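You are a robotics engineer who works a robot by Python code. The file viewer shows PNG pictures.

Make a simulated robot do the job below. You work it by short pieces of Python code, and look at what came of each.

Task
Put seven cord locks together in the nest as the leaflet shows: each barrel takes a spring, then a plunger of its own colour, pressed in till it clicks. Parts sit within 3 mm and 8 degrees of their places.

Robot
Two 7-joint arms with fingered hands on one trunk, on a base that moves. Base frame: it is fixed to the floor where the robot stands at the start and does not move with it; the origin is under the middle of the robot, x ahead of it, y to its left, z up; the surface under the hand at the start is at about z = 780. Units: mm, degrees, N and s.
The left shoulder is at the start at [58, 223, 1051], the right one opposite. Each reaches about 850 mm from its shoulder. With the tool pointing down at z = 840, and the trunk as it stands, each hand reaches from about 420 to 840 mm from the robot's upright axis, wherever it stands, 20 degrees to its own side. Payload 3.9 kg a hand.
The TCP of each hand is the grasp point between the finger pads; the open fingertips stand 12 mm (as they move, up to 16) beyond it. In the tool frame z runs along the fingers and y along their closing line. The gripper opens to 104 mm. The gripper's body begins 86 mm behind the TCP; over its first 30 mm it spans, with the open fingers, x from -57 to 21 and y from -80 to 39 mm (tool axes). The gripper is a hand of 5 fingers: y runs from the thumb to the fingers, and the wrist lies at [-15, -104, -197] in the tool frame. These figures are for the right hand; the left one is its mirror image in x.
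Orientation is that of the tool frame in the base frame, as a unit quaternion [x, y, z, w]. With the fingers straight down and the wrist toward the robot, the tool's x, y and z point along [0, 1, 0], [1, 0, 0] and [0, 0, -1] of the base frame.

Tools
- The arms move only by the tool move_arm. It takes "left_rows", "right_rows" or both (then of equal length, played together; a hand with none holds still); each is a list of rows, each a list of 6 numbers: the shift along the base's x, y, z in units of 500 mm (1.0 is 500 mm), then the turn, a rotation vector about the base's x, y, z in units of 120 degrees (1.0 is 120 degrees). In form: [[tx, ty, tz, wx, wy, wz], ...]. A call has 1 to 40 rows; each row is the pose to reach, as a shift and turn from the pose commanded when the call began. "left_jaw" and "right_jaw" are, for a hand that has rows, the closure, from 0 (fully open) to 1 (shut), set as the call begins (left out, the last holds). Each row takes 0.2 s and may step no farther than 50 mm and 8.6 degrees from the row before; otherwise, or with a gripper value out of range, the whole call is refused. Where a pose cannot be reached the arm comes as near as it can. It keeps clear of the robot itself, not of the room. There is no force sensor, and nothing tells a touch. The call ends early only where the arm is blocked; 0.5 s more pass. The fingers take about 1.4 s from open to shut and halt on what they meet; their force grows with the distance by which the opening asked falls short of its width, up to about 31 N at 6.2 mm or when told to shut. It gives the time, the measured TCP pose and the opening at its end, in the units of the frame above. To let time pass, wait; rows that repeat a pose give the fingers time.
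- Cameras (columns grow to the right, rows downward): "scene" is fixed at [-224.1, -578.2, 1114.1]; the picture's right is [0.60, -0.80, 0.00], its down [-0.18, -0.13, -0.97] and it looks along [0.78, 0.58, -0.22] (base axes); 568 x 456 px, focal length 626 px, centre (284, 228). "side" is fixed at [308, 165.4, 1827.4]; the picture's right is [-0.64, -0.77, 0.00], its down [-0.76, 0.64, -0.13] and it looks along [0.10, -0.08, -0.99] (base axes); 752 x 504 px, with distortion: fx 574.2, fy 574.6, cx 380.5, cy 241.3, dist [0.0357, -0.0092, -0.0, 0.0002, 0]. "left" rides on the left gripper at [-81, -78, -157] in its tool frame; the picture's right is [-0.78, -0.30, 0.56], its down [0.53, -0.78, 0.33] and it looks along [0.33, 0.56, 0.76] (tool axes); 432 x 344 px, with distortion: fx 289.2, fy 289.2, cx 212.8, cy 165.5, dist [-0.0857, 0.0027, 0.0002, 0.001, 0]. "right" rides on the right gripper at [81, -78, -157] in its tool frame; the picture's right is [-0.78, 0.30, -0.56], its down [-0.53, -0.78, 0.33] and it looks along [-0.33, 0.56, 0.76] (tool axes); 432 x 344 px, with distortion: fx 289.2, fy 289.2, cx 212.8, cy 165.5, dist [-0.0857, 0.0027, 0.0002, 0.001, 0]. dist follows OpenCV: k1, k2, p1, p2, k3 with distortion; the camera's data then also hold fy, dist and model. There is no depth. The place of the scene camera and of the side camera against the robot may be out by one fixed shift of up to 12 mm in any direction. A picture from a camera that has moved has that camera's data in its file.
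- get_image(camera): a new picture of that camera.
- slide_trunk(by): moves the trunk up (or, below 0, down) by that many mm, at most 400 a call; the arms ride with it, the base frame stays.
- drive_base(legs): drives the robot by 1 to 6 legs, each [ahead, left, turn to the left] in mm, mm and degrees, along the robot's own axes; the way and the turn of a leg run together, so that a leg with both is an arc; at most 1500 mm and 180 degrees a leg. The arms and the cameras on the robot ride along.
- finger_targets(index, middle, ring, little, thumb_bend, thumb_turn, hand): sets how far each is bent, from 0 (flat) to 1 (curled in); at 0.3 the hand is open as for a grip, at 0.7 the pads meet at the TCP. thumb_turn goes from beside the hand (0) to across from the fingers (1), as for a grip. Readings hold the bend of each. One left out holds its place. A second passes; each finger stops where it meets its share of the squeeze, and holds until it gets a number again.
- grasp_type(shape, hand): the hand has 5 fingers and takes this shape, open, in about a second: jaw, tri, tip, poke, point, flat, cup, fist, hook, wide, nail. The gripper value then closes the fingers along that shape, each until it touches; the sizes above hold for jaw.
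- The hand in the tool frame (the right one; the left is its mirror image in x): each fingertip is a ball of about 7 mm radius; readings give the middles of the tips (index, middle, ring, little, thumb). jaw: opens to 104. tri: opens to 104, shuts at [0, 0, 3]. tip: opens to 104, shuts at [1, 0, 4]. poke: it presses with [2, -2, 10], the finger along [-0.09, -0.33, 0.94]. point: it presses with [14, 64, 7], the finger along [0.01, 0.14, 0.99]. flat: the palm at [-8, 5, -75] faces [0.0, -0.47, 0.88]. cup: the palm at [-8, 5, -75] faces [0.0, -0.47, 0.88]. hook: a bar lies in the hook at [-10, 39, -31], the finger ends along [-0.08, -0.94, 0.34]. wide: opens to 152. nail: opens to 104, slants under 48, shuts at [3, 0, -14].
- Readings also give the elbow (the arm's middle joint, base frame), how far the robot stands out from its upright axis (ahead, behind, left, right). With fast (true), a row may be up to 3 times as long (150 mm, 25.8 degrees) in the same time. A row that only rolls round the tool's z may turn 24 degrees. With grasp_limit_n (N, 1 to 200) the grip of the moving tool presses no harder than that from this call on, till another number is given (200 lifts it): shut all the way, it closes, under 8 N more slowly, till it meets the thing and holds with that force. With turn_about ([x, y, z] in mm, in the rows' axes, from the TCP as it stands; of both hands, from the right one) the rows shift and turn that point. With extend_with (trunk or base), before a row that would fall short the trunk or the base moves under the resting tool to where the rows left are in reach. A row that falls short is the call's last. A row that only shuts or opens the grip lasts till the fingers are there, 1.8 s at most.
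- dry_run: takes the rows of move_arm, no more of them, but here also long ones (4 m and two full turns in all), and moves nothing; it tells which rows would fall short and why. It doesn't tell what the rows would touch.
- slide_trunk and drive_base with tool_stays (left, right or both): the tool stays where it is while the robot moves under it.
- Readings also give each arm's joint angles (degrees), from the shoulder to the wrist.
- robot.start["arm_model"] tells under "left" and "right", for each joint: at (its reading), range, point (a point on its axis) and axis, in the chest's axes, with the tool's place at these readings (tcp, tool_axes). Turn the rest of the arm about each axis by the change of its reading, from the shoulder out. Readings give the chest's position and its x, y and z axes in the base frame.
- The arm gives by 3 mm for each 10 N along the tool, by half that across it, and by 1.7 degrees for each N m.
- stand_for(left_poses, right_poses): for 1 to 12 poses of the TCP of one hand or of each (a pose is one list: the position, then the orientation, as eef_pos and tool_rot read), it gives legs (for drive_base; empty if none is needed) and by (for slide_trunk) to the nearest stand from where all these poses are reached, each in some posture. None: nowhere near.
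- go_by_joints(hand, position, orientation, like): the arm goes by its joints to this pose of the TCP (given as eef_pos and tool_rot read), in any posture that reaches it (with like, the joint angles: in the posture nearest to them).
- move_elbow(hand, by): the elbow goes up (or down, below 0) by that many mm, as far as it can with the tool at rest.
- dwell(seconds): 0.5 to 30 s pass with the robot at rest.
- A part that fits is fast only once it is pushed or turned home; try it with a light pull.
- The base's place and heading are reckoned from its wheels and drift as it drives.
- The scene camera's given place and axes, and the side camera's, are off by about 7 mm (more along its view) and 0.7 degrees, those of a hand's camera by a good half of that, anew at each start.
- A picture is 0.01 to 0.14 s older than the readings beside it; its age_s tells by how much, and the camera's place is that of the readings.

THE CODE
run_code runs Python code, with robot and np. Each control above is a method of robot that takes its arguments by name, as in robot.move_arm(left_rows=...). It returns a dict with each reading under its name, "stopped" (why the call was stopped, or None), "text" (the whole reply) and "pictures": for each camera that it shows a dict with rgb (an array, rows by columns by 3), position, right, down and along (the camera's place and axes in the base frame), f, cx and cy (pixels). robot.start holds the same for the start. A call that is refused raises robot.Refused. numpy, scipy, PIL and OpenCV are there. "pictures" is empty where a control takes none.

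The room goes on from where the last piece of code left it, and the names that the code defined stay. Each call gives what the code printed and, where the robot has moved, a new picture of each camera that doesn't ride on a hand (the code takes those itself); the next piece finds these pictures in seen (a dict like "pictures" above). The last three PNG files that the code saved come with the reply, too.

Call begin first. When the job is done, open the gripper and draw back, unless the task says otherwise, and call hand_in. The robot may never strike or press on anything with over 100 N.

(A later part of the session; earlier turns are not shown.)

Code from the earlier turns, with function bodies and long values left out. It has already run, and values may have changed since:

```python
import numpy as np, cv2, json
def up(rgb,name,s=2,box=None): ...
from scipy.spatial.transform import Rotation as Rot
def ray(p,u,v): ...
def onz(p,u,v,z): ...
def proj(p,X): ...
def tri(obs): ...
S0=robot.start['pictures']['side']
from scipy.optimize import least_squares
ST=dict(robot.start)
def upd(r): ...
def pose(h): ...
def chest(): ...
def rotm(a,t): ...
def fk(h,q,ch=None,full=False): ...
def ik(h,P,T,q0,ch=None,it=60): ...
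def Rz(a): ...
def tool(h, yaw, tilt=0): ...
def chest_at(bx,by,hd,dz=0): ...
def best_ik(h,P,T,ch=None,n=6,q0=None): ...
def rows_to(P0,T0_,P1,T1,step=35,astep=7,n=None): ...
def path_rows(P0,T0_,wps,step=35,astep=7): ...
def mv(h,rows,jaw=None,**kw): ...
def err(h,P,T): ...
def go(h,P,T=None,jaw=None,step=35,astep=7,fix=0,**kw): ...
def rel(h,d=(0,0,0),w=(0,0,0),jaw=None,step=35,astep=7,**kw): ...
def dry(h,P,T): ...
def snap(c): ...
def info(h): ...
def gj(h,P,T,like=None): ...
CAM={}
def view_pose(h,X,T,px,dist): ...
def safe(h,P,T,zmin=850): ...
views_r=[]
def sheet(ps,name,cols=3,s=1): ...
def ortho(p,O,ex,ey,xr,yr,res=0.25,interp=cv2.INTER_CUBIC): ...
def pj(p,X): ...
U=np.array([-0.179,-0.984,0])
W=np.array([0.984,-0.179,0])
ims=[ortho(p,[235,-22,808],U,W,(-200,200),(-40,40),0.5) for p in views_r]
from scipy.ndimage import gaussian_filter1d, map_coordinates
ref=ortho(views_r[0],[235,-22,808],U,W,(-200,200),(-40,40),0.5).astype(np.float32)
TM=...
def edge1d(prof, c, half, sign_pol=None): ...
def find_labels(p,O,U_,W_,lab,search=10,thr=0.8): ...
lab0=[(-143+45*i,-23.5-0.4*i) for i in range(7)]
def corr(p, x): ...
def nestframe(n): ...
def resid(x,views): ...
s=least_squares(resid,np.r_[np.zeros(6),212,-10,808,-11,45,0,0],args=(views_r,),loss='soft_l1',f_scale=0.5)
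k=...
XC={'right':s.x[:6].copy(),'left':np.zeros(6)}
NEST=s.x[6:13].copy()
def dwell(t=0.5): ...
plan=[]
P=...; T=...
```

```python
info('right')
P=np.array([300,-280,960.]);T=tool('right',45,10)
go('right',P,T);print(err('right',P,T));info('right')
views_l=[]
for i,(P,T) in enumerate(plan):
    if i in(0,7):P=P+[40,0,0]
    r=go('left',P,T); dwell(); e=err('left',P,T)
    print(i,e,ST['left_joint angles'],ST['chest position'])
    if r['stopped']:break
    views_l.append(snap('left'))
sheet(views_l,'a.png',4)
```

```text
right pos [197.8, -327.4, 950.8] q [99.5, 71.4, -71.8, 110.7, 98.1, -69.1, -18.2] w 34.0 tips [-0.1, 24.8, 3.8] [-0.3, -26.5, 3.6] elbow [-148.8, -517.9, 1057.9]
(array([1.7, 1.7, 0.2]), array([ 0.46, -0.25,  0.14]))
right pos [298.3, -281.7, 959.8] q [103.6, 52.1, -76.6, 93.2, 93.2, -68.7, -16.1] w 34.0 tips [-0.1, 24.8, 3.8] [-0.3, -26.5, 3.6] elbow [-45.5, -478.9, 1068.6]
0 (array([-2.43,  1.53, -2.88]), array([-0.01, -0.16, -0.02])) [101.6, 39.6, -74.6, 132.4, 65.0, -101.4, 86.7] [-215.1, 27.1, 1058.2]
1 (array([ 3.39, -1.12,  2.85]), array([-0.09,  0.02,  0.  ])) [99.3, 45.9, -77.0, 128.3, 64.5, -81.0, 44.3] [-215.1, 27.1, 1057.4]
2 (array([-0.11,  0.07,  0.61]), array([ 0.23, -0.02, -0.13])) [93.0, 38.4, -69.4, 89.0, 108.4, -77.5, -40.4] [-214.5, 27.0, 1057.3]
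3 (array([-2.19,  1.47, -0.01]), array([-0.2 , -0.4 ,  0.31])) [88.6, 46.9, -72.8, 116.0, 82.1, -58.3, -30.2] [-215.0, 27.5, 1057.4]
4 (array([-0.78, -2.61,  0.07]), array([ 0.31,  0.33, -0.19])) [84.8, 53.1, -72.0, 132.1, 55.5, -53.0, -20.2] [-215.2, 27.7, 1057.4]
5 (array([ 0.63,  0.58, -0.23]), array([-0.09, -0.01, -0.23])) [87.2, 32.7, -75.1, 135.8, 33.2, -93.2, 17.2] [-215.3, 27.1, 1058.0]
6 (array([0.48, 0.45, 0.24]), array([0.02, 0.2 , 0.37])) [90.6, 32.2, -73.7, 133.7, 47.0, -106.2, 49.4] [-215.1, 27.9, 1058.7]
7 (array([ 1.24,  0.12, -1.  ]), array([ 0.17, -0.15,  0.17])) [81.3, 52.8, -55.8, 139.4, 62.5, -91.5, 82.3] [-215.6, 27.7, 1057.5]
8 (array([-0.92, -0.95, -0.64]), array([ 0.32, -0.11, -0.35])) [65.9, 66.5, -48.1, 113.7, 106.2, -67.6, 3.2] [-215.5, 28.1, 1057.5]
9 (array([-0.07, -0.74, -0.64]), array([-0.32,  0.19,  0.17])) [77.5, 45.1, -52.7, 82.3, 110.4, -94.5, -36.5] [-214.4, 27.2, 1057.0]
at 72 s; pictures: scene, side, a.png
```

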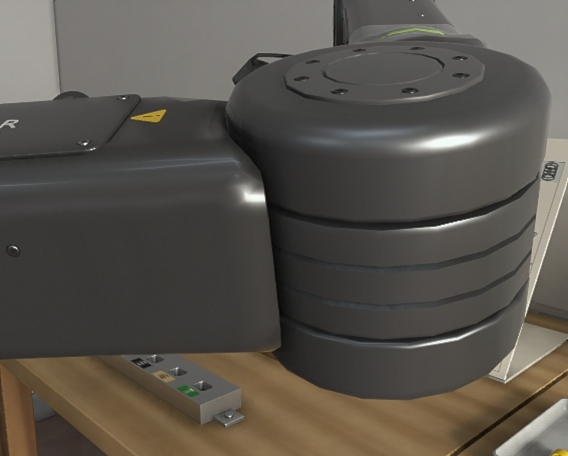

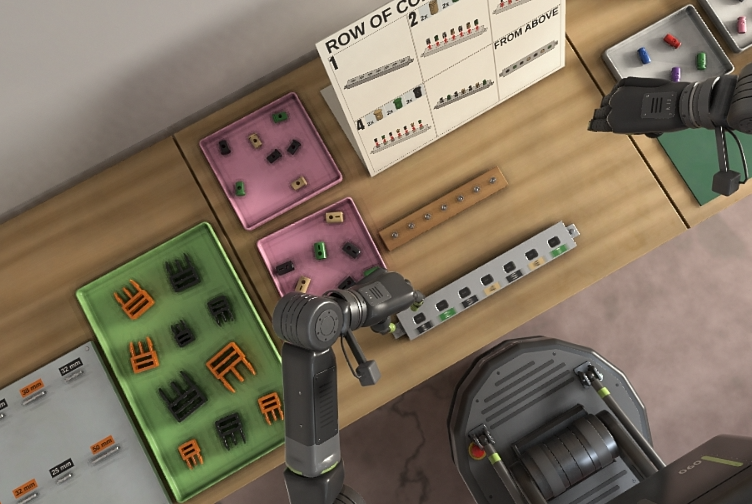

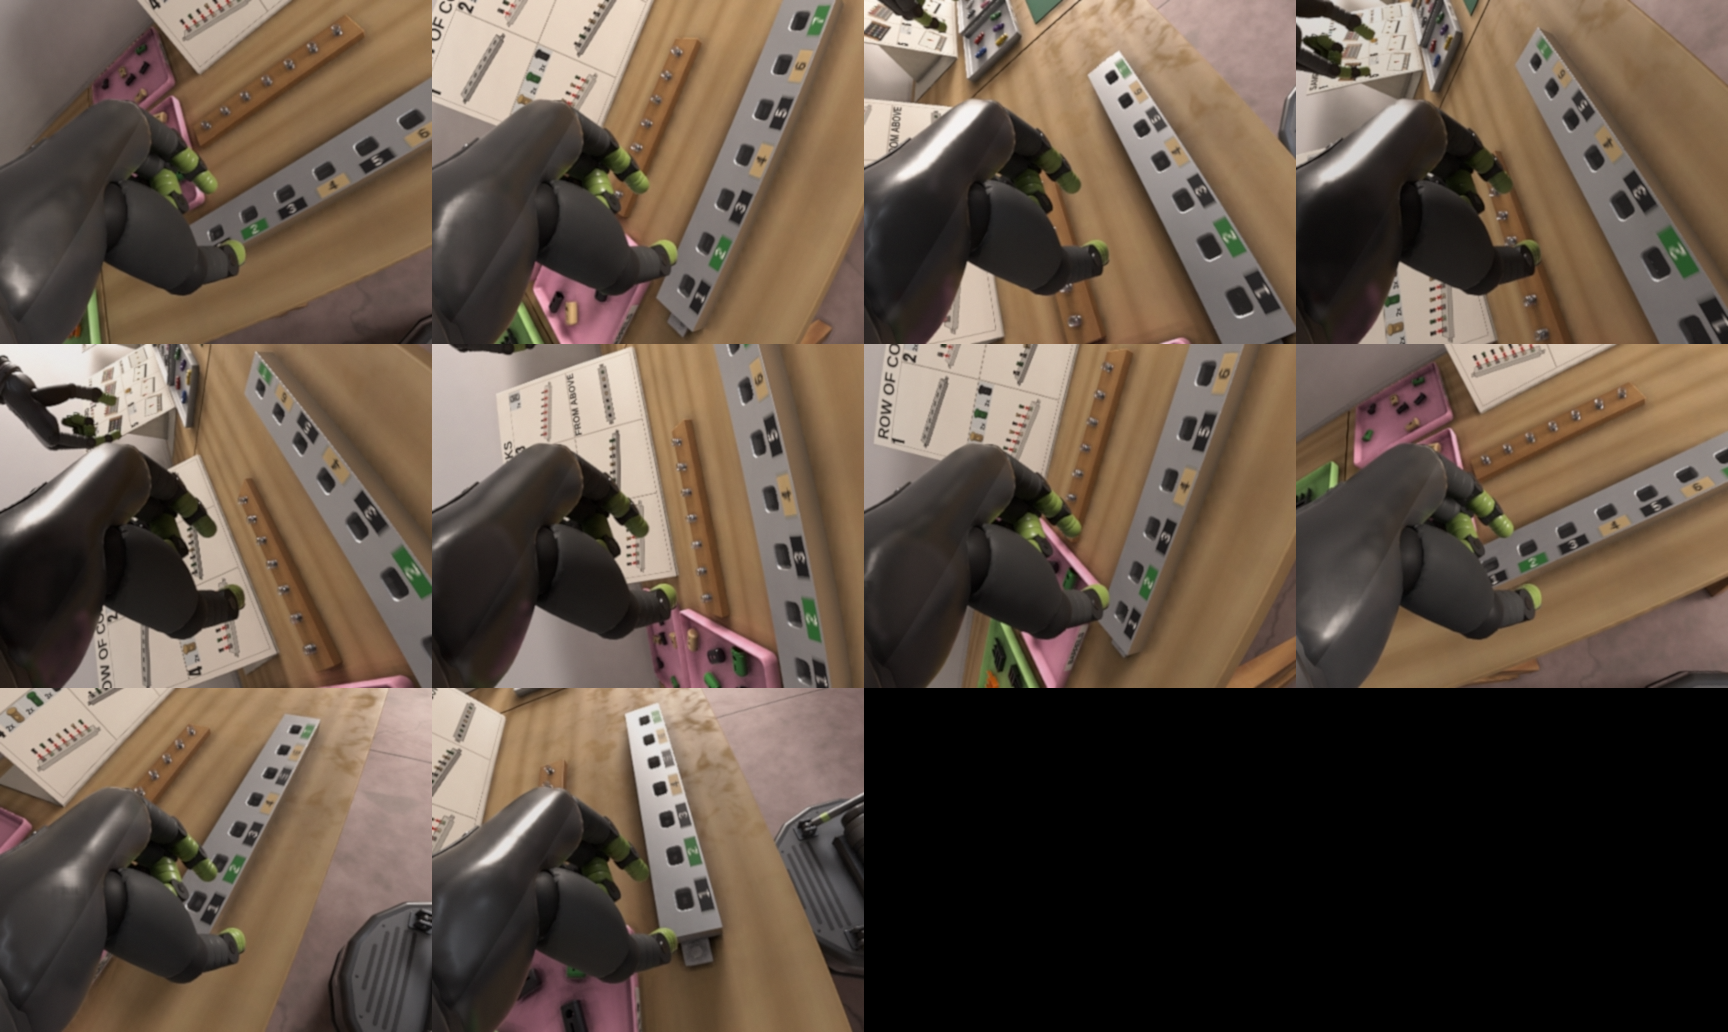

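```python
O,U_,W_=nestframe(NEST)
lab1=[(NEST[4]*(i-3),0) for i in range(7)]
for p in views_l:
    p['lab']=find_labels(p,O,U_,W_,lab1,thr=0.8)
    print({k:(round(v[1],2),float(round(v[2],1))) for k,v in p['lab'].items()})
s=least_squares(resid,np.r_[np.zeros(6),NEST],args=(views_l,),loss='soft_l1',f_scale=0.5)
print(s.x,np.sqrt(np.mean(s.fun**2)));print(np.sqrt(np.diag(np.linalg.inv(s.jac.T@s.jac)))*0.5)
k=0
for p in views_l:
    n=len(p['lab']);print(s.fun[k:k+2*n].reshape(-1,2).T.round(1).tolist());k+=2*n
XC['left']=s.x[:6].copy(); NESTL=s.x[6:13].copy(); print(NEST,NESTL)
def cc(p): return corr(p,XC[p['cam']])
ims=[ortho(cc(p),O,U_,W_,(-180,180),(-15,50),0.4) for p in views_r[:7]+views_l[:7]]
sheet(ims,'a.png',2)
```

```text
{1: (0.94, 31.9), 2: (0.96, 30.5), 3: (0.97, 30.5), 4: (0.96, 30.5)}
{0: (0.96, 29.8), 1: (0.95, 31.6), 2: (0.97, 30.3), 3: (0.94, 30.3), 4: (0.96, 30.4), 5: (0.92, 31.5), 6: (0.97, 30.3)}
{0: (0.95, 29.8), 1: (0.95, 32.4), 2: (0.95, 31.5), 4: (0.91, 32.0), 6: (0.83, 32.2)}
{1: (0.96, 31.6), 2: (0.96, 30.4), 3: (0.86, 30.5), 4: (0.95, 31.0), 6: (0.89, 30.2)}
{2: (0.96, 30.8), 4: (0.94, 31.1), 6: (0.88, 30.1)}
{1: (0.96, 31.6), 2: (0.97, 30.1), 3: (0.89, 29.8), 4: (0.96, 30.4), 5: (0.87, 31.8)}
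{0: (0.95, 30.2), 1: (0.95, 31.8), 2: (0.96, 30.4), 3: (0.95, 30.2), 4: (0.96, 30.4), 5: (0.91, 31.8)}
{1: (0.94, 32.0), 2: (0.96, 30.6), 3: (0.94, 30.4), 4: (0.96, 30.6), 5: (0.91, 31.6)}
{0: (0.96, 30.3), 1: (0.94, 32.3), 2: (0.95, 31.4), 4: (0.87, 29.5), 6: (0.87, 31.3)}
{0: (0.96, 31.3), 1: (0.89, 32.9), 2: (0.9, 32.3), 4: (0.81, 30.8)}
[ -1.55   3.75   4.67  -0.1    0.42  -0.36 215.63  -7.94 800.76 -10.04  46.19   0.01   0.  ] 0.4591251318438579
[1.25 0.74 0.74 0.16 0.21 0.15 0.18 0.23 0.47 0.19 0.15 0.05 0.5 ]
[[1.0, 0.6, 1.0, 0.7], [0.1, 0.2, 0.4, 0.0]]
[[-0.4, -0.3, -0.5, 0.1, -0.2, 0.2, -0.1], [-0.2, -0.1, 0.1, -0.2, -0.5, -0.3, -0.4]]
[[0.1, 0.6, 0.5, 0.5, 0.3], [-0.4, 0.2, 0.4, 0.6, -0.0]]
[[-0.2, -0.2, 0.0, -0.3, -0.4], [-1.0, -0.5, -0.5, -0.3, -0.6]]
[[0.7, 1.1, 1.1], [-0.6, 0.1, 0.2]]
[[-1.0, -0.9, -0.3, -0.6, -0.0], [-0.4, 0.4, 0.4, 0.7, 0.7]]
[[0.3, 0.4, 0.0, 0.4, -0.0, 0.3], [0.1, 0.1, 0.3, 0.2, -0.1, 0.1]]
[[-0.1, -0.3, 0.1, -0.1, -0.0], [0.0, 0.1, 0.3, -0.1, 0.4]]
[[-0.6, -0.7, -0.8, -0.7, -0.8], [-0.3, -0.2, -0.3, -0.7, -0.6]]
[[0.3, 0.3, -0.0, -0.3], [0.8, 0.7, 0.5, 0.2]]
[215.85  -6.05 801.98 -10.56  46.16   0.     0.  ] [215.63  -7.94 800.76 -10.04  46.19   0.01   0.  ]
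at 72 s; pictures: a.png
```

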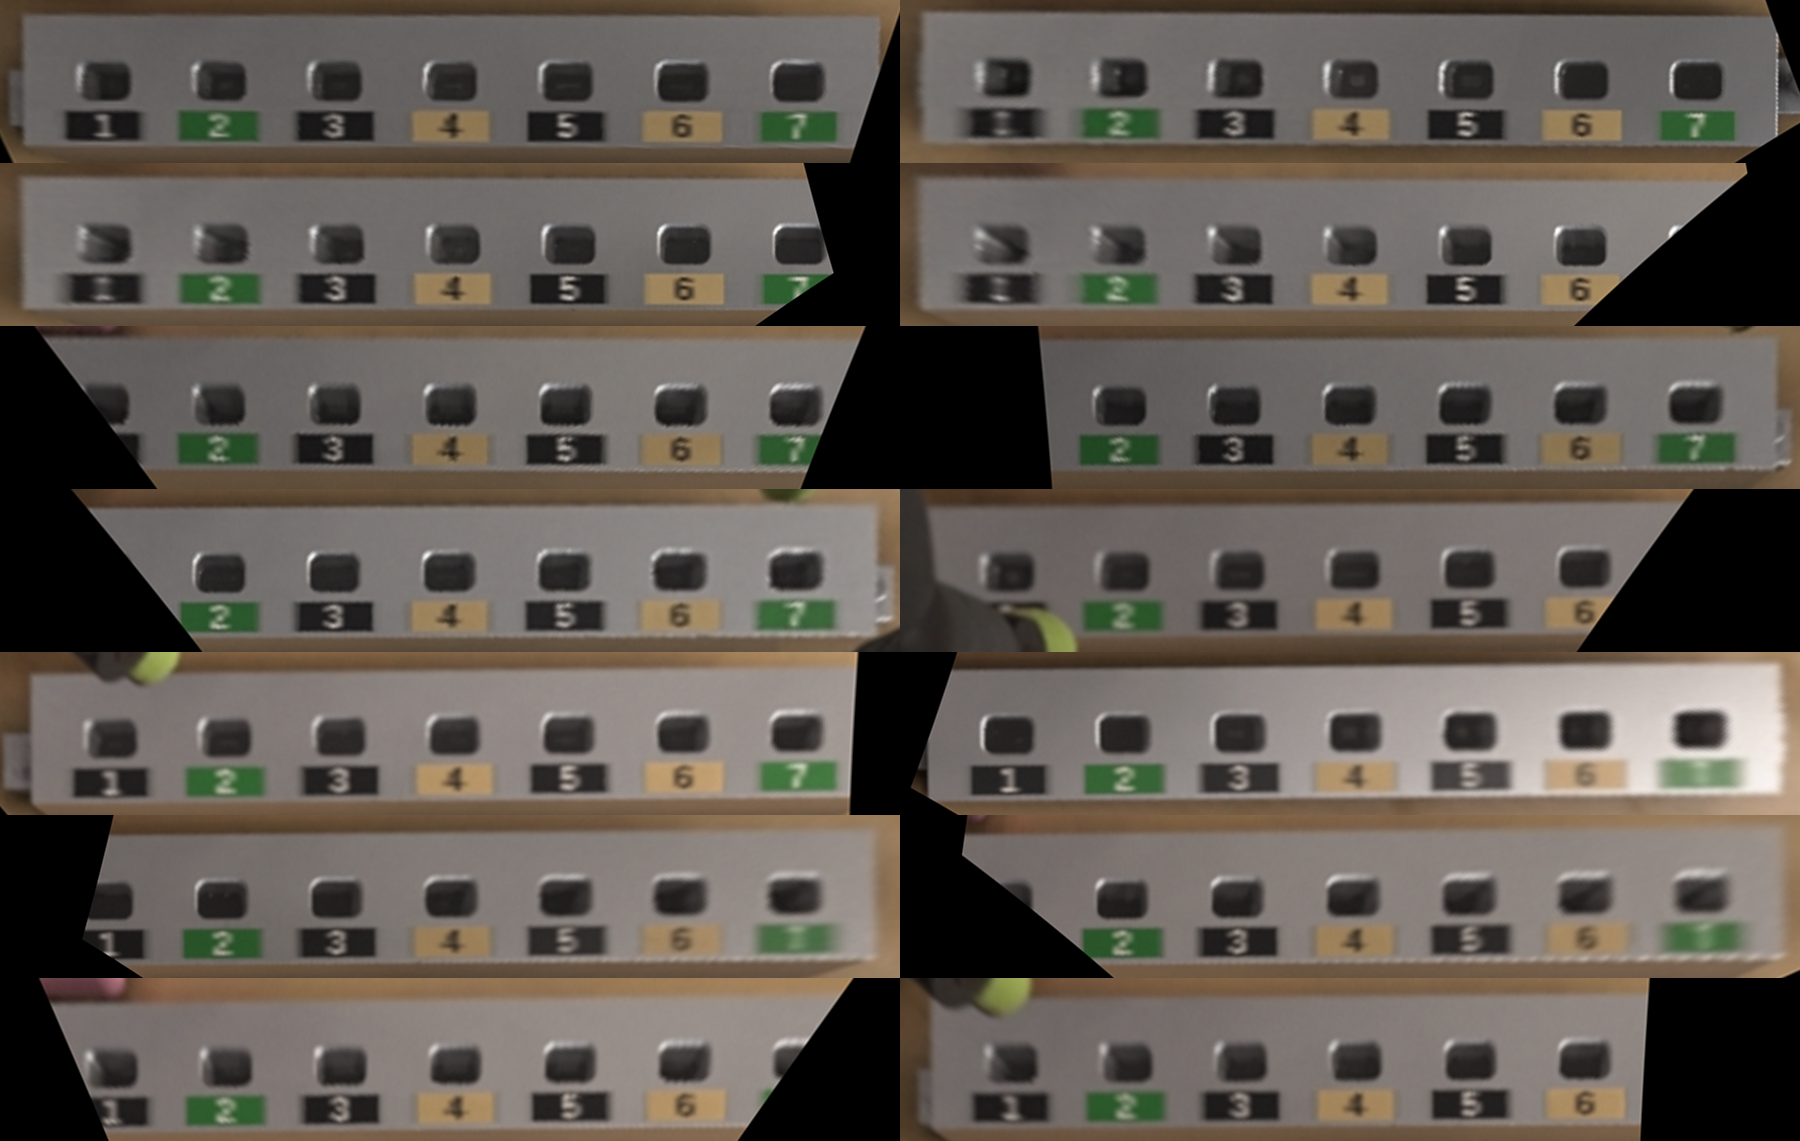

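```python
bv=[]
go('left',[290,190,930],tool('left',-70,0))
for yaw,tilt,X,px,d in[(-70,20,(435,185,785),(320,140),220),(-30,20,(435,185,785),(320,140),220),(0,30,(435,185,785),(330,150),210),(-70,45,(435,185,785),(340,160),190)]:
    T=tool('left',yaw,tilt);P=view_pose('left',X,T,px,d)
    o=best_ik('left',P,T,q0=ST['left_joint angles'])
    print(yaw,tilt,P,safe('left',P,T,825),np.round(o[0][0]) if o else None, np.round(o[0][1]) if o else None)
    if o and safe('left',P,T,825):
        go('left',P,T);dwell();bv.append(snap('left'));print(err('left',P,T))
sheet(bv,'a.png',2,2)
```

```text
-70 20 [486.81 231.78 846.02] True 50.0 [ 77.  45. -51.  68.  82. -65. -54.]
(array([ 3.51, -1.52,  3.92]), array([-0.02,  0.22,  0.01]))
-30 20 [444.62 254.14 846.02] True 46.0 [ 77.  53. -60.  92.  51. -69.   9.]
(array([-1.88,  0.54, -0.78]), array([0.24, 0.21, 0.1 ]))
0 30 [421.74 241.77 853.22] True 19.0 [ 86.  42. -74.  93.  34. -96.  42.]
(array([-1.16,  1.07, -1.78]), array([-0.08,  0.01, -0.33]))
-70 45 [481.44 198.74 856.23] True 52.0 [ 82.  54. -73.  92.  56. -41. -29.]
(array([ 1.04, -1.06,  1.73]), array([-0.25, -0.25, -0.08]))
at 84 s; pictures: scene, side, a.png
```

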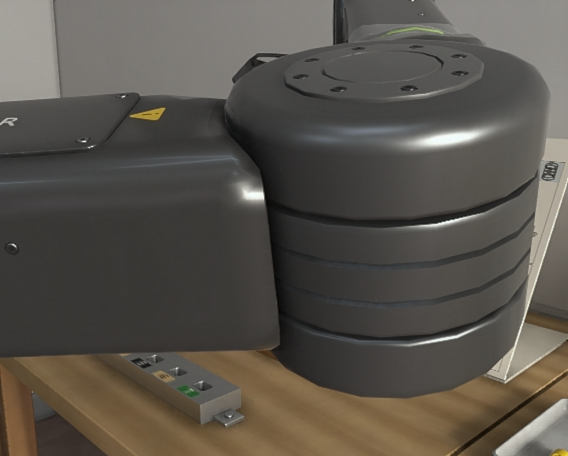

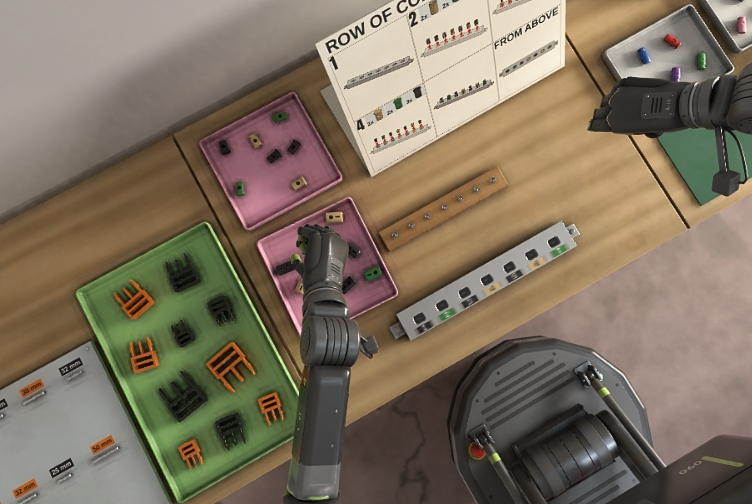

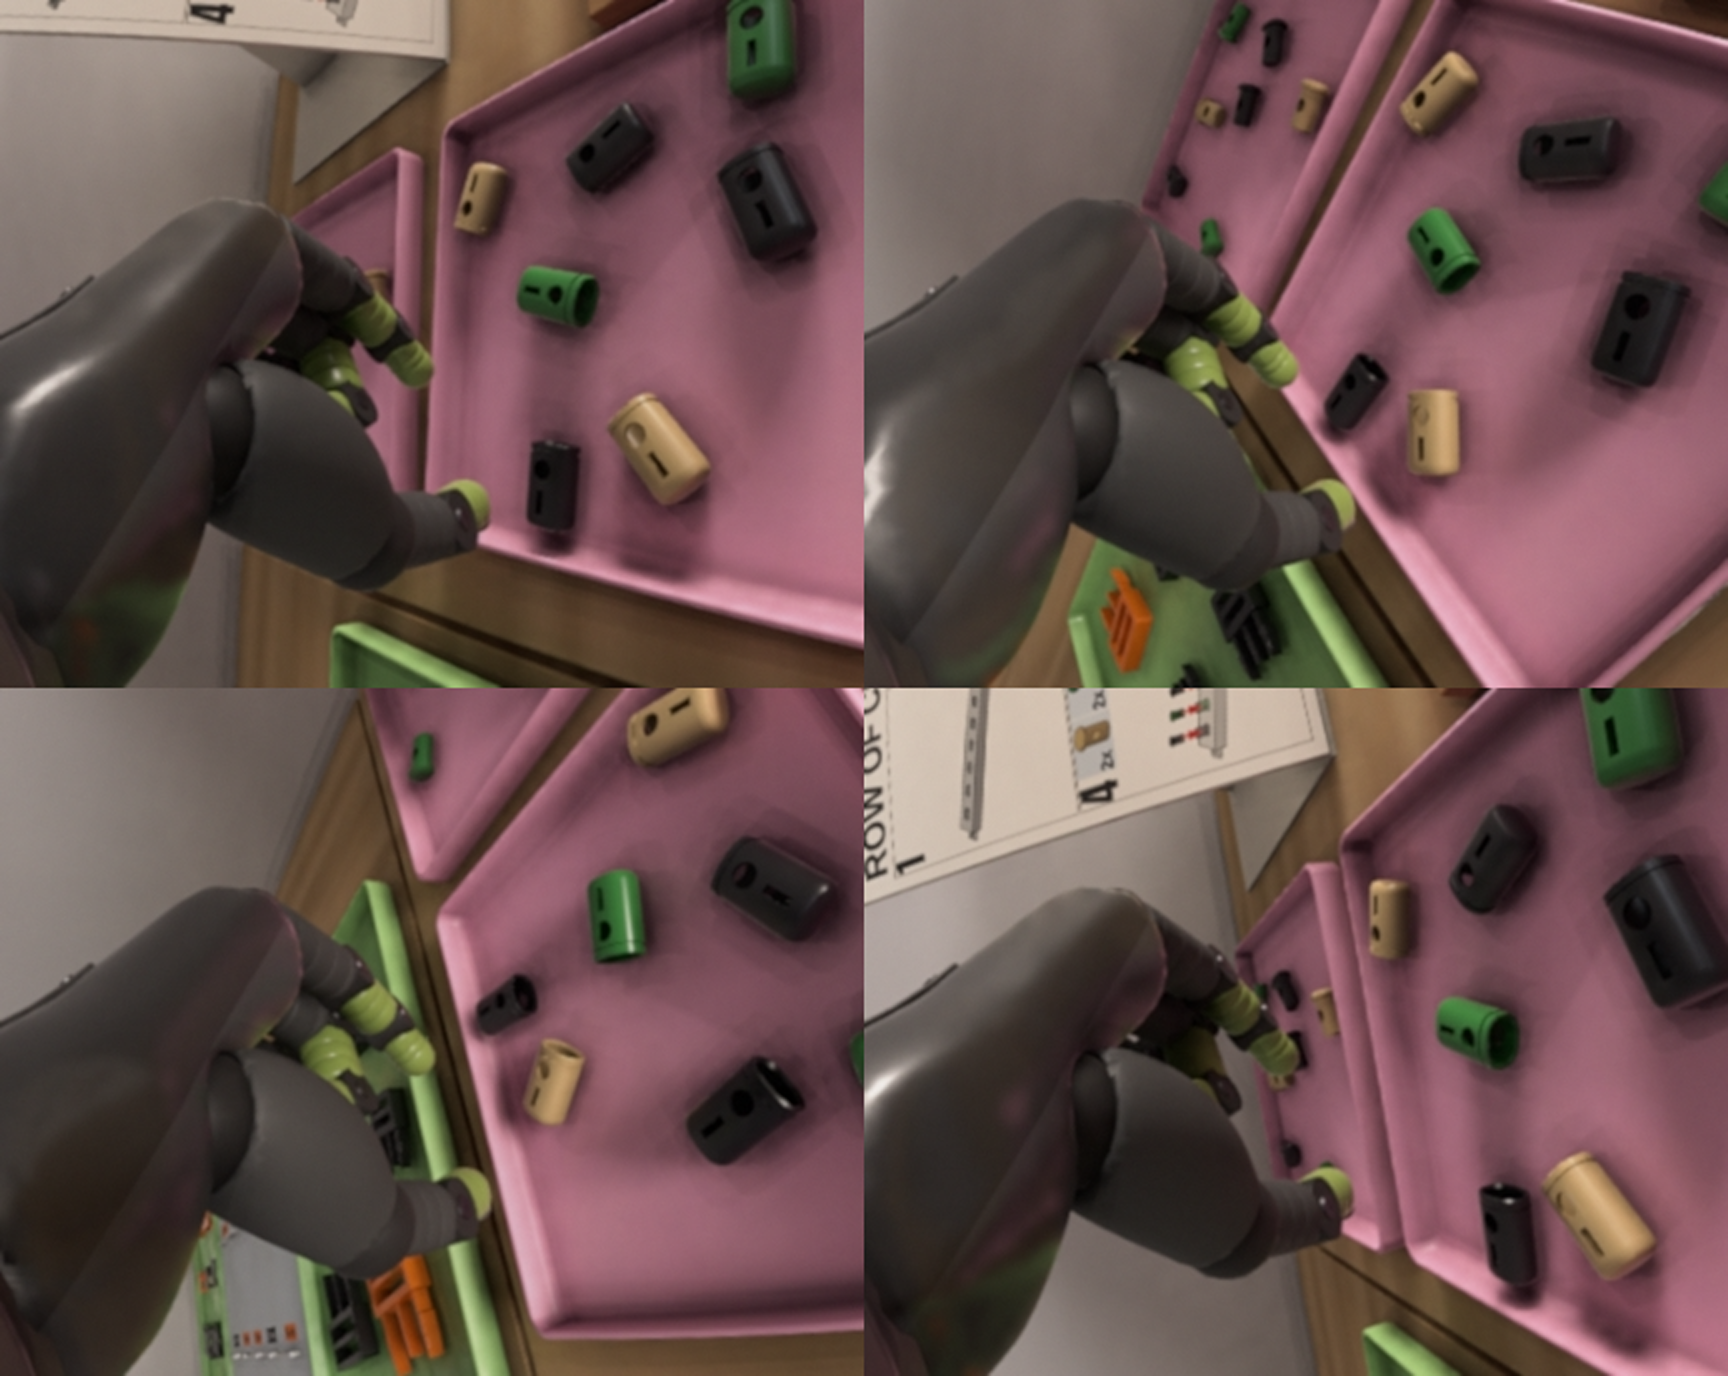

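```python
EX=np.array([0,-1.,0]);EY=np.array([1.,0,0])
def grid(im,xr,yr,res,step=10,lab=True,col=(255,255,0)):
    im=im.copy()
    for x in np.arange(np.ceil(xr[0]/step)*step,xr[1],step):
        u=int(round((x-xr[0])/res)); cv2.line(im,(u,0),(u,6),col,1)
        for y in np.arange(np.ceil(yr[0]/step)*step,yr[1],step):
            v=int(round((yr[1]-y)/res)); cv2.circle(im,(u,v),1,col,-1)
    return im
print(tri([(cc(bv[0]),555/2,296/2),(cc(bv[1]),(1437-864)/2,256/2),(cc(bv[2]),603/2,(922-688)/2),(cc(bv[3]),(1469-864)/2,(1033-688)/2)]))
print(tri([(cc(bv[0]),657/2,465/2),(cc(bv[1]),(1420-864)/2,449/2),(cc(bv[3]),(1592-864)/2,(1234-688)/2)]))
print(tri([(cc(bv[0]),765/2,214/2),(cc(bv[1]),(1619-864)/2,350/2),(cc(bv[2]),711/2,(1125-688)/2),(cc(bv[3]),(1658-864)/2,(962-688)/2)]))
ims=[grid(ortho(cc(p),[440,180,796],EX,EY,(-110,110),(-110,110),0.25),(-110,110),(-110,110),0.25) for p in bv[:3]]+[grid(ortho(S0,[440,180,796],EX,EY,(-110,110),(-110,110),0.25),(-110,110),(-110,110),0.25)]
sheet(ims,'a.png',2)
```

```text
(array([461.41, 186.01, 794.19]), [array([-0.7,  0.1]), array([-1.4, -0.8]), array([3. , 1.6]), array([-0.7,  1. ])])
(array([432.92, 251.72, 795.11]), [array([ 0.8, -0.4]), array([-0. , -1.3]), array([0.3, 2. ])])
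(array([384.11, 191.9 , 796.99]), [array([-0.2,  1.2]), array([-1.4, -1.4]), array([1.1, 1.9]), array([-0.1, -0.7])])
at 84 s; pictures: a.png
```

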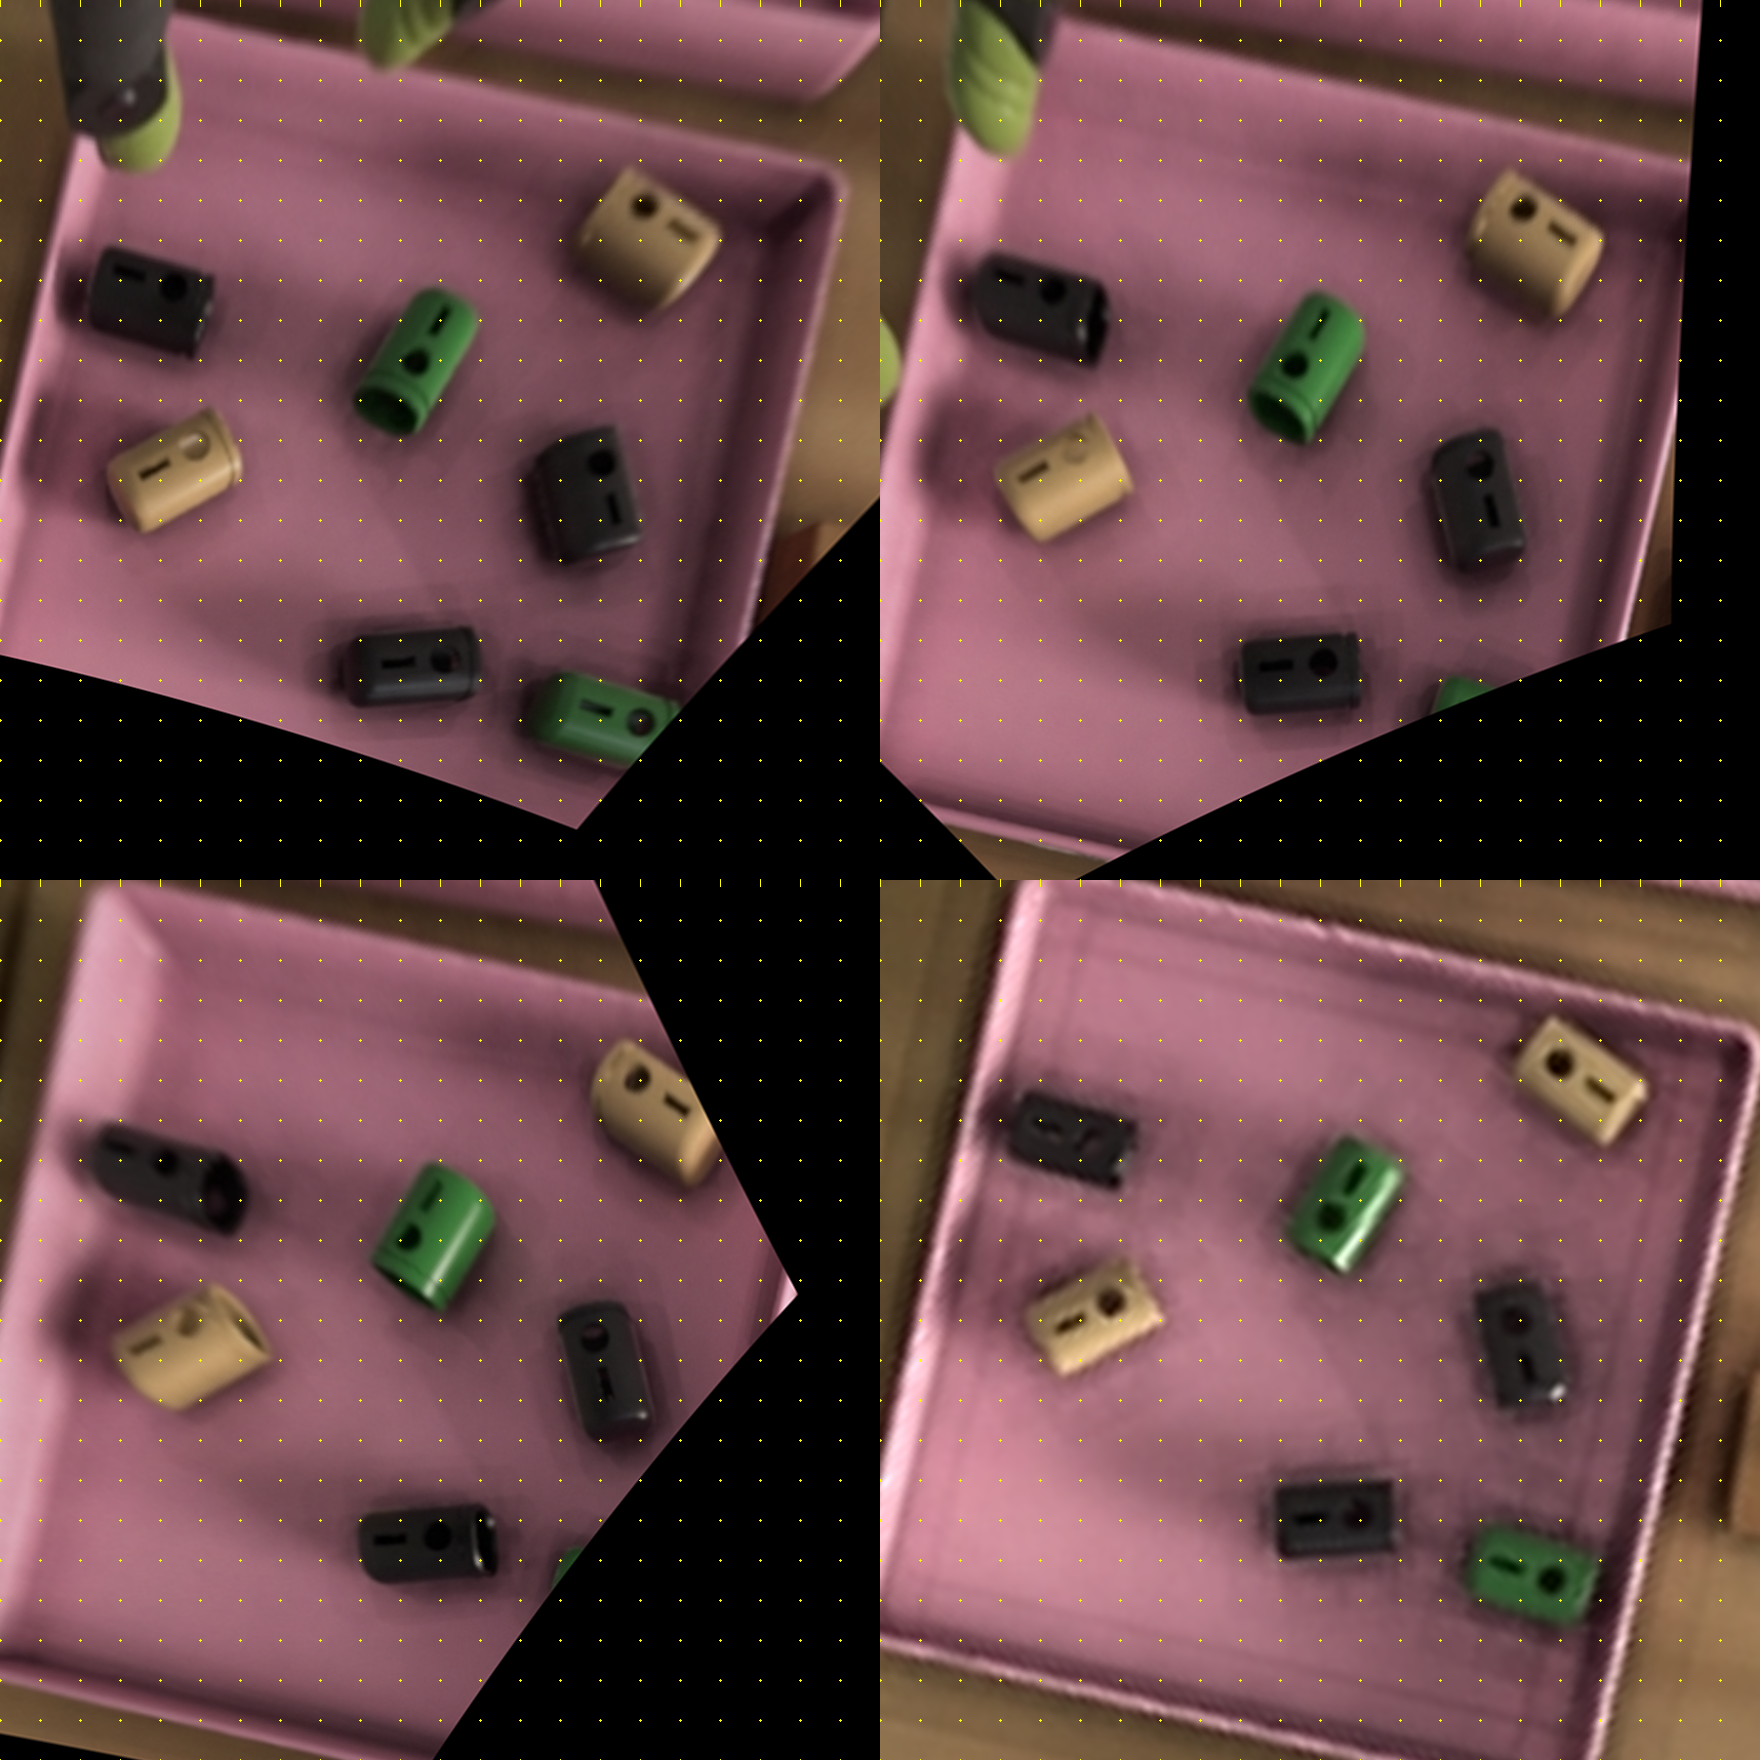

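```python
go('left',[400,260,930],tool('left',-70,30))
P=np.array([300,-100,930.]);T=tool('right',80,0)
go('right',P,T,jaw=0.8);info('right')
hv=[]
for yaw,tilt,px,d in[(-100,45,(300,110),240),(-125,45,(300,110),240)]:
    Tl=tool('left',yaw,tilt);Pl=view_pose('left',P+[20,0,40],Tl,px,d)
    c=Pl+Tl@CAM['left'][0]
    o=best_ik('left',Pl,Tl,q0=ST['left_joint angles'])
    print(Pl,c,np.linalg.norm(Pl-P),safe('left',Pl,Tl),np.round(o[0][0]) if o else None)
```

```text
right pos [300.3, -99.9, 931.0] q [99.8, 27.4, -75.0, 78.2, 110.0, -75.3, -39.1] w 21.2 tips [-0.7, 16.9, 3.9] [0.2, -19.9, 3.2] elbow [58.2, -378.9, 1054.5]
[ 361.13  -46.75 1054.82] [ 208.28   61.01 1108.56] 148.8356380960886 True 48.0
[ 379.78  -69.12 1054.82] [ 286.79   93.14 1108.56] 151.32109111338053 True 47.0
at 87 s; pictures: scene, side
```

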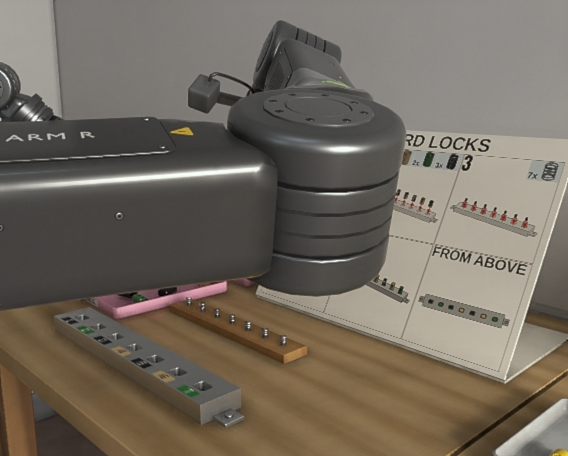

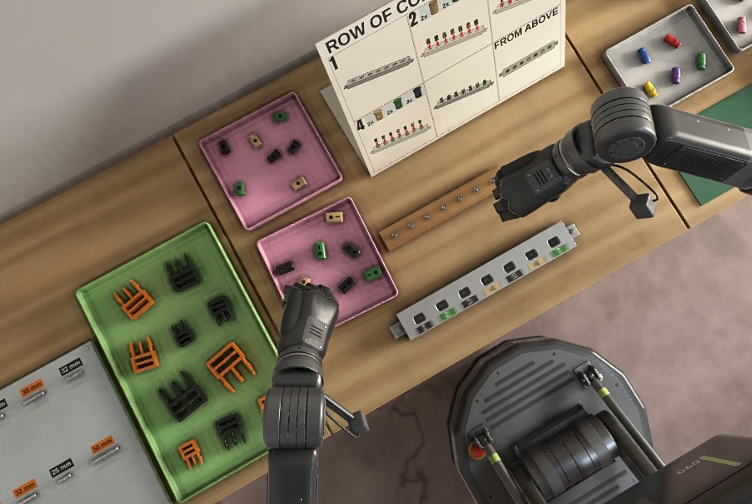

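```python
SPH=np.array([[0,20,4,7],[0,-22,3,7],[4,35,-12,9],[6,40,-35,11],[10,30,-70,15],[-18,0,-90,45],[0,-42,-22,11],[0,-45,-55,22],[-25,22,-42,22],[-40,15,-58,18],[-15,-50,-140,42],[-15,-104,-197,68],[81,-78,-157,27],[40,-80,-160,16]],float)
def spheres(h,P,T,pts=None):
    s=SPH.copy()
    if h=='left':s[:,0]*=-1
    s[:,:3]=s[:,:3]@T.T+P
    if pts is not None:
        e=pts[3];w=s[11,:3]
        s=np.vstack([s]+[np.r_[e+(w-e)*t,55 if t>0 else 75] for t in(0,.25,.5,.75)])
    return s
def gap(a,b): return (np.linalg.norm(a[:,None,:3]-b[None,:,:3],axis=2)-a[:,None,3]-b[None,:,3]).min()
def cur_sph(h):
    return spheres(h,*pose(h),fk(h,ST[h+'_joint angles'],full=True)[2])
for yaw,tilt,px,d in[(-100,70,(300,60),300),(-130,70,(300,60),300),(-130,60,(260,50),320),(-140,75,(330,70),270)]:
    Tl=tool('left',yaw,tilt);Pl=view_pose('left',P+[20,0,30],Tl,px,d)
    c=Pl+Tl@CAM['left'][0]
    o=best_ik('left',Pl,Tl,q0=ST['left_joint angles'])
    print(Pl,c,gap(spheres('left',Pl,Tl),cur_sph('right')),safe('left',Pl,Tl),np.round(o[0][0]) if o else None)
```

```text
[ 320.82   25.58 1081.78] [ 161.21  134.53 1058.96] 61.39698873826583 True 20.0
[ 383.49    8.35 1081.78] [ 299.75  182.5  1058.96] 62.14319574587786 True 52.0
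[ 419.62   26.22 1058.97] [ 334.89  201.2  1067.08] 82.8935565146252 True 49.0
[ 373.36  -29.61 1088.52] [ 322.84  154.4  1050.45] 38.63241579344292 True 51.0
at 87 s; pictures: none, as the robot has not moved
```

```python
P=np.array([290,-100,900.]);T=tool('right',60,-30)
print(best_ik('right',P,T,q0=ST['right_joint angles'])[0][:2])
go('right',P,T);info('right')
hv=[]
for yaw,tilt,px,d in[(-130,70,(290,50),300),(-155,70,(260,40),300)]:
    Tl=tool('left',yaw,tilt);Pl=view_pose('left',P+[20,0,10],Tl,px,d)
    c=Pl+Tl@CAM['left'][0]
    o=best_ik('left',Pl,Tl,q0=ST['left_joint angles'])
    g=gap(spheres('left',Pl,Tl),cur_sph('right'))
    print(Pl,c,g,safe('left',Pl,Tl),np.round(o[0][0]) if o else None)
    if g>30 and o:
        go('left',Pl,Tl);dwell();hv.append(snap('left'))
def upright(p,X,half=60,res=0.25,upv=(0,0,1)):
    n=np.array(X)-p['position'];n/=np.linalg.norm(n);ex=np.cross(n,upv);ex/=np.linalg.norm(ex);ey=np.cross(ex,n)
    return ortho(p,X,ex,ey,(-half,half),(-half,half),res)
sheet([upright(cc(p),P+[20,0,10],90,0.22) for p in hv],'a.png',2)
sheet(hv,'b.png',2,2)
```

```text
(np.float64(33.59813090525931), array([ 90.34,  24.61, -68.7 ,  65.65, 116.4 , -81.4 , -20.43]))
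right pos [291.6, -101.2, 901.3] q [93.4, 25.6, -74.6, 65.3, 121.5, -78.9, -22.7] w 21.2 tips [-0.7, 16.9, 3.9] [0.2, -19.9, 3.2] elbow [62.4, -372.0, 1023.5]
[ 385.4    10.72 1026.54] [ 301.65  184.88 1003.73] 79.1544011108266 True 50.0
[ 445.11  -34.04 1004.85] [442.82 159.19 982.04] 65.4155483727112 True 25.0
at 94 s; pictures: scene, side, a.png, b.png
```

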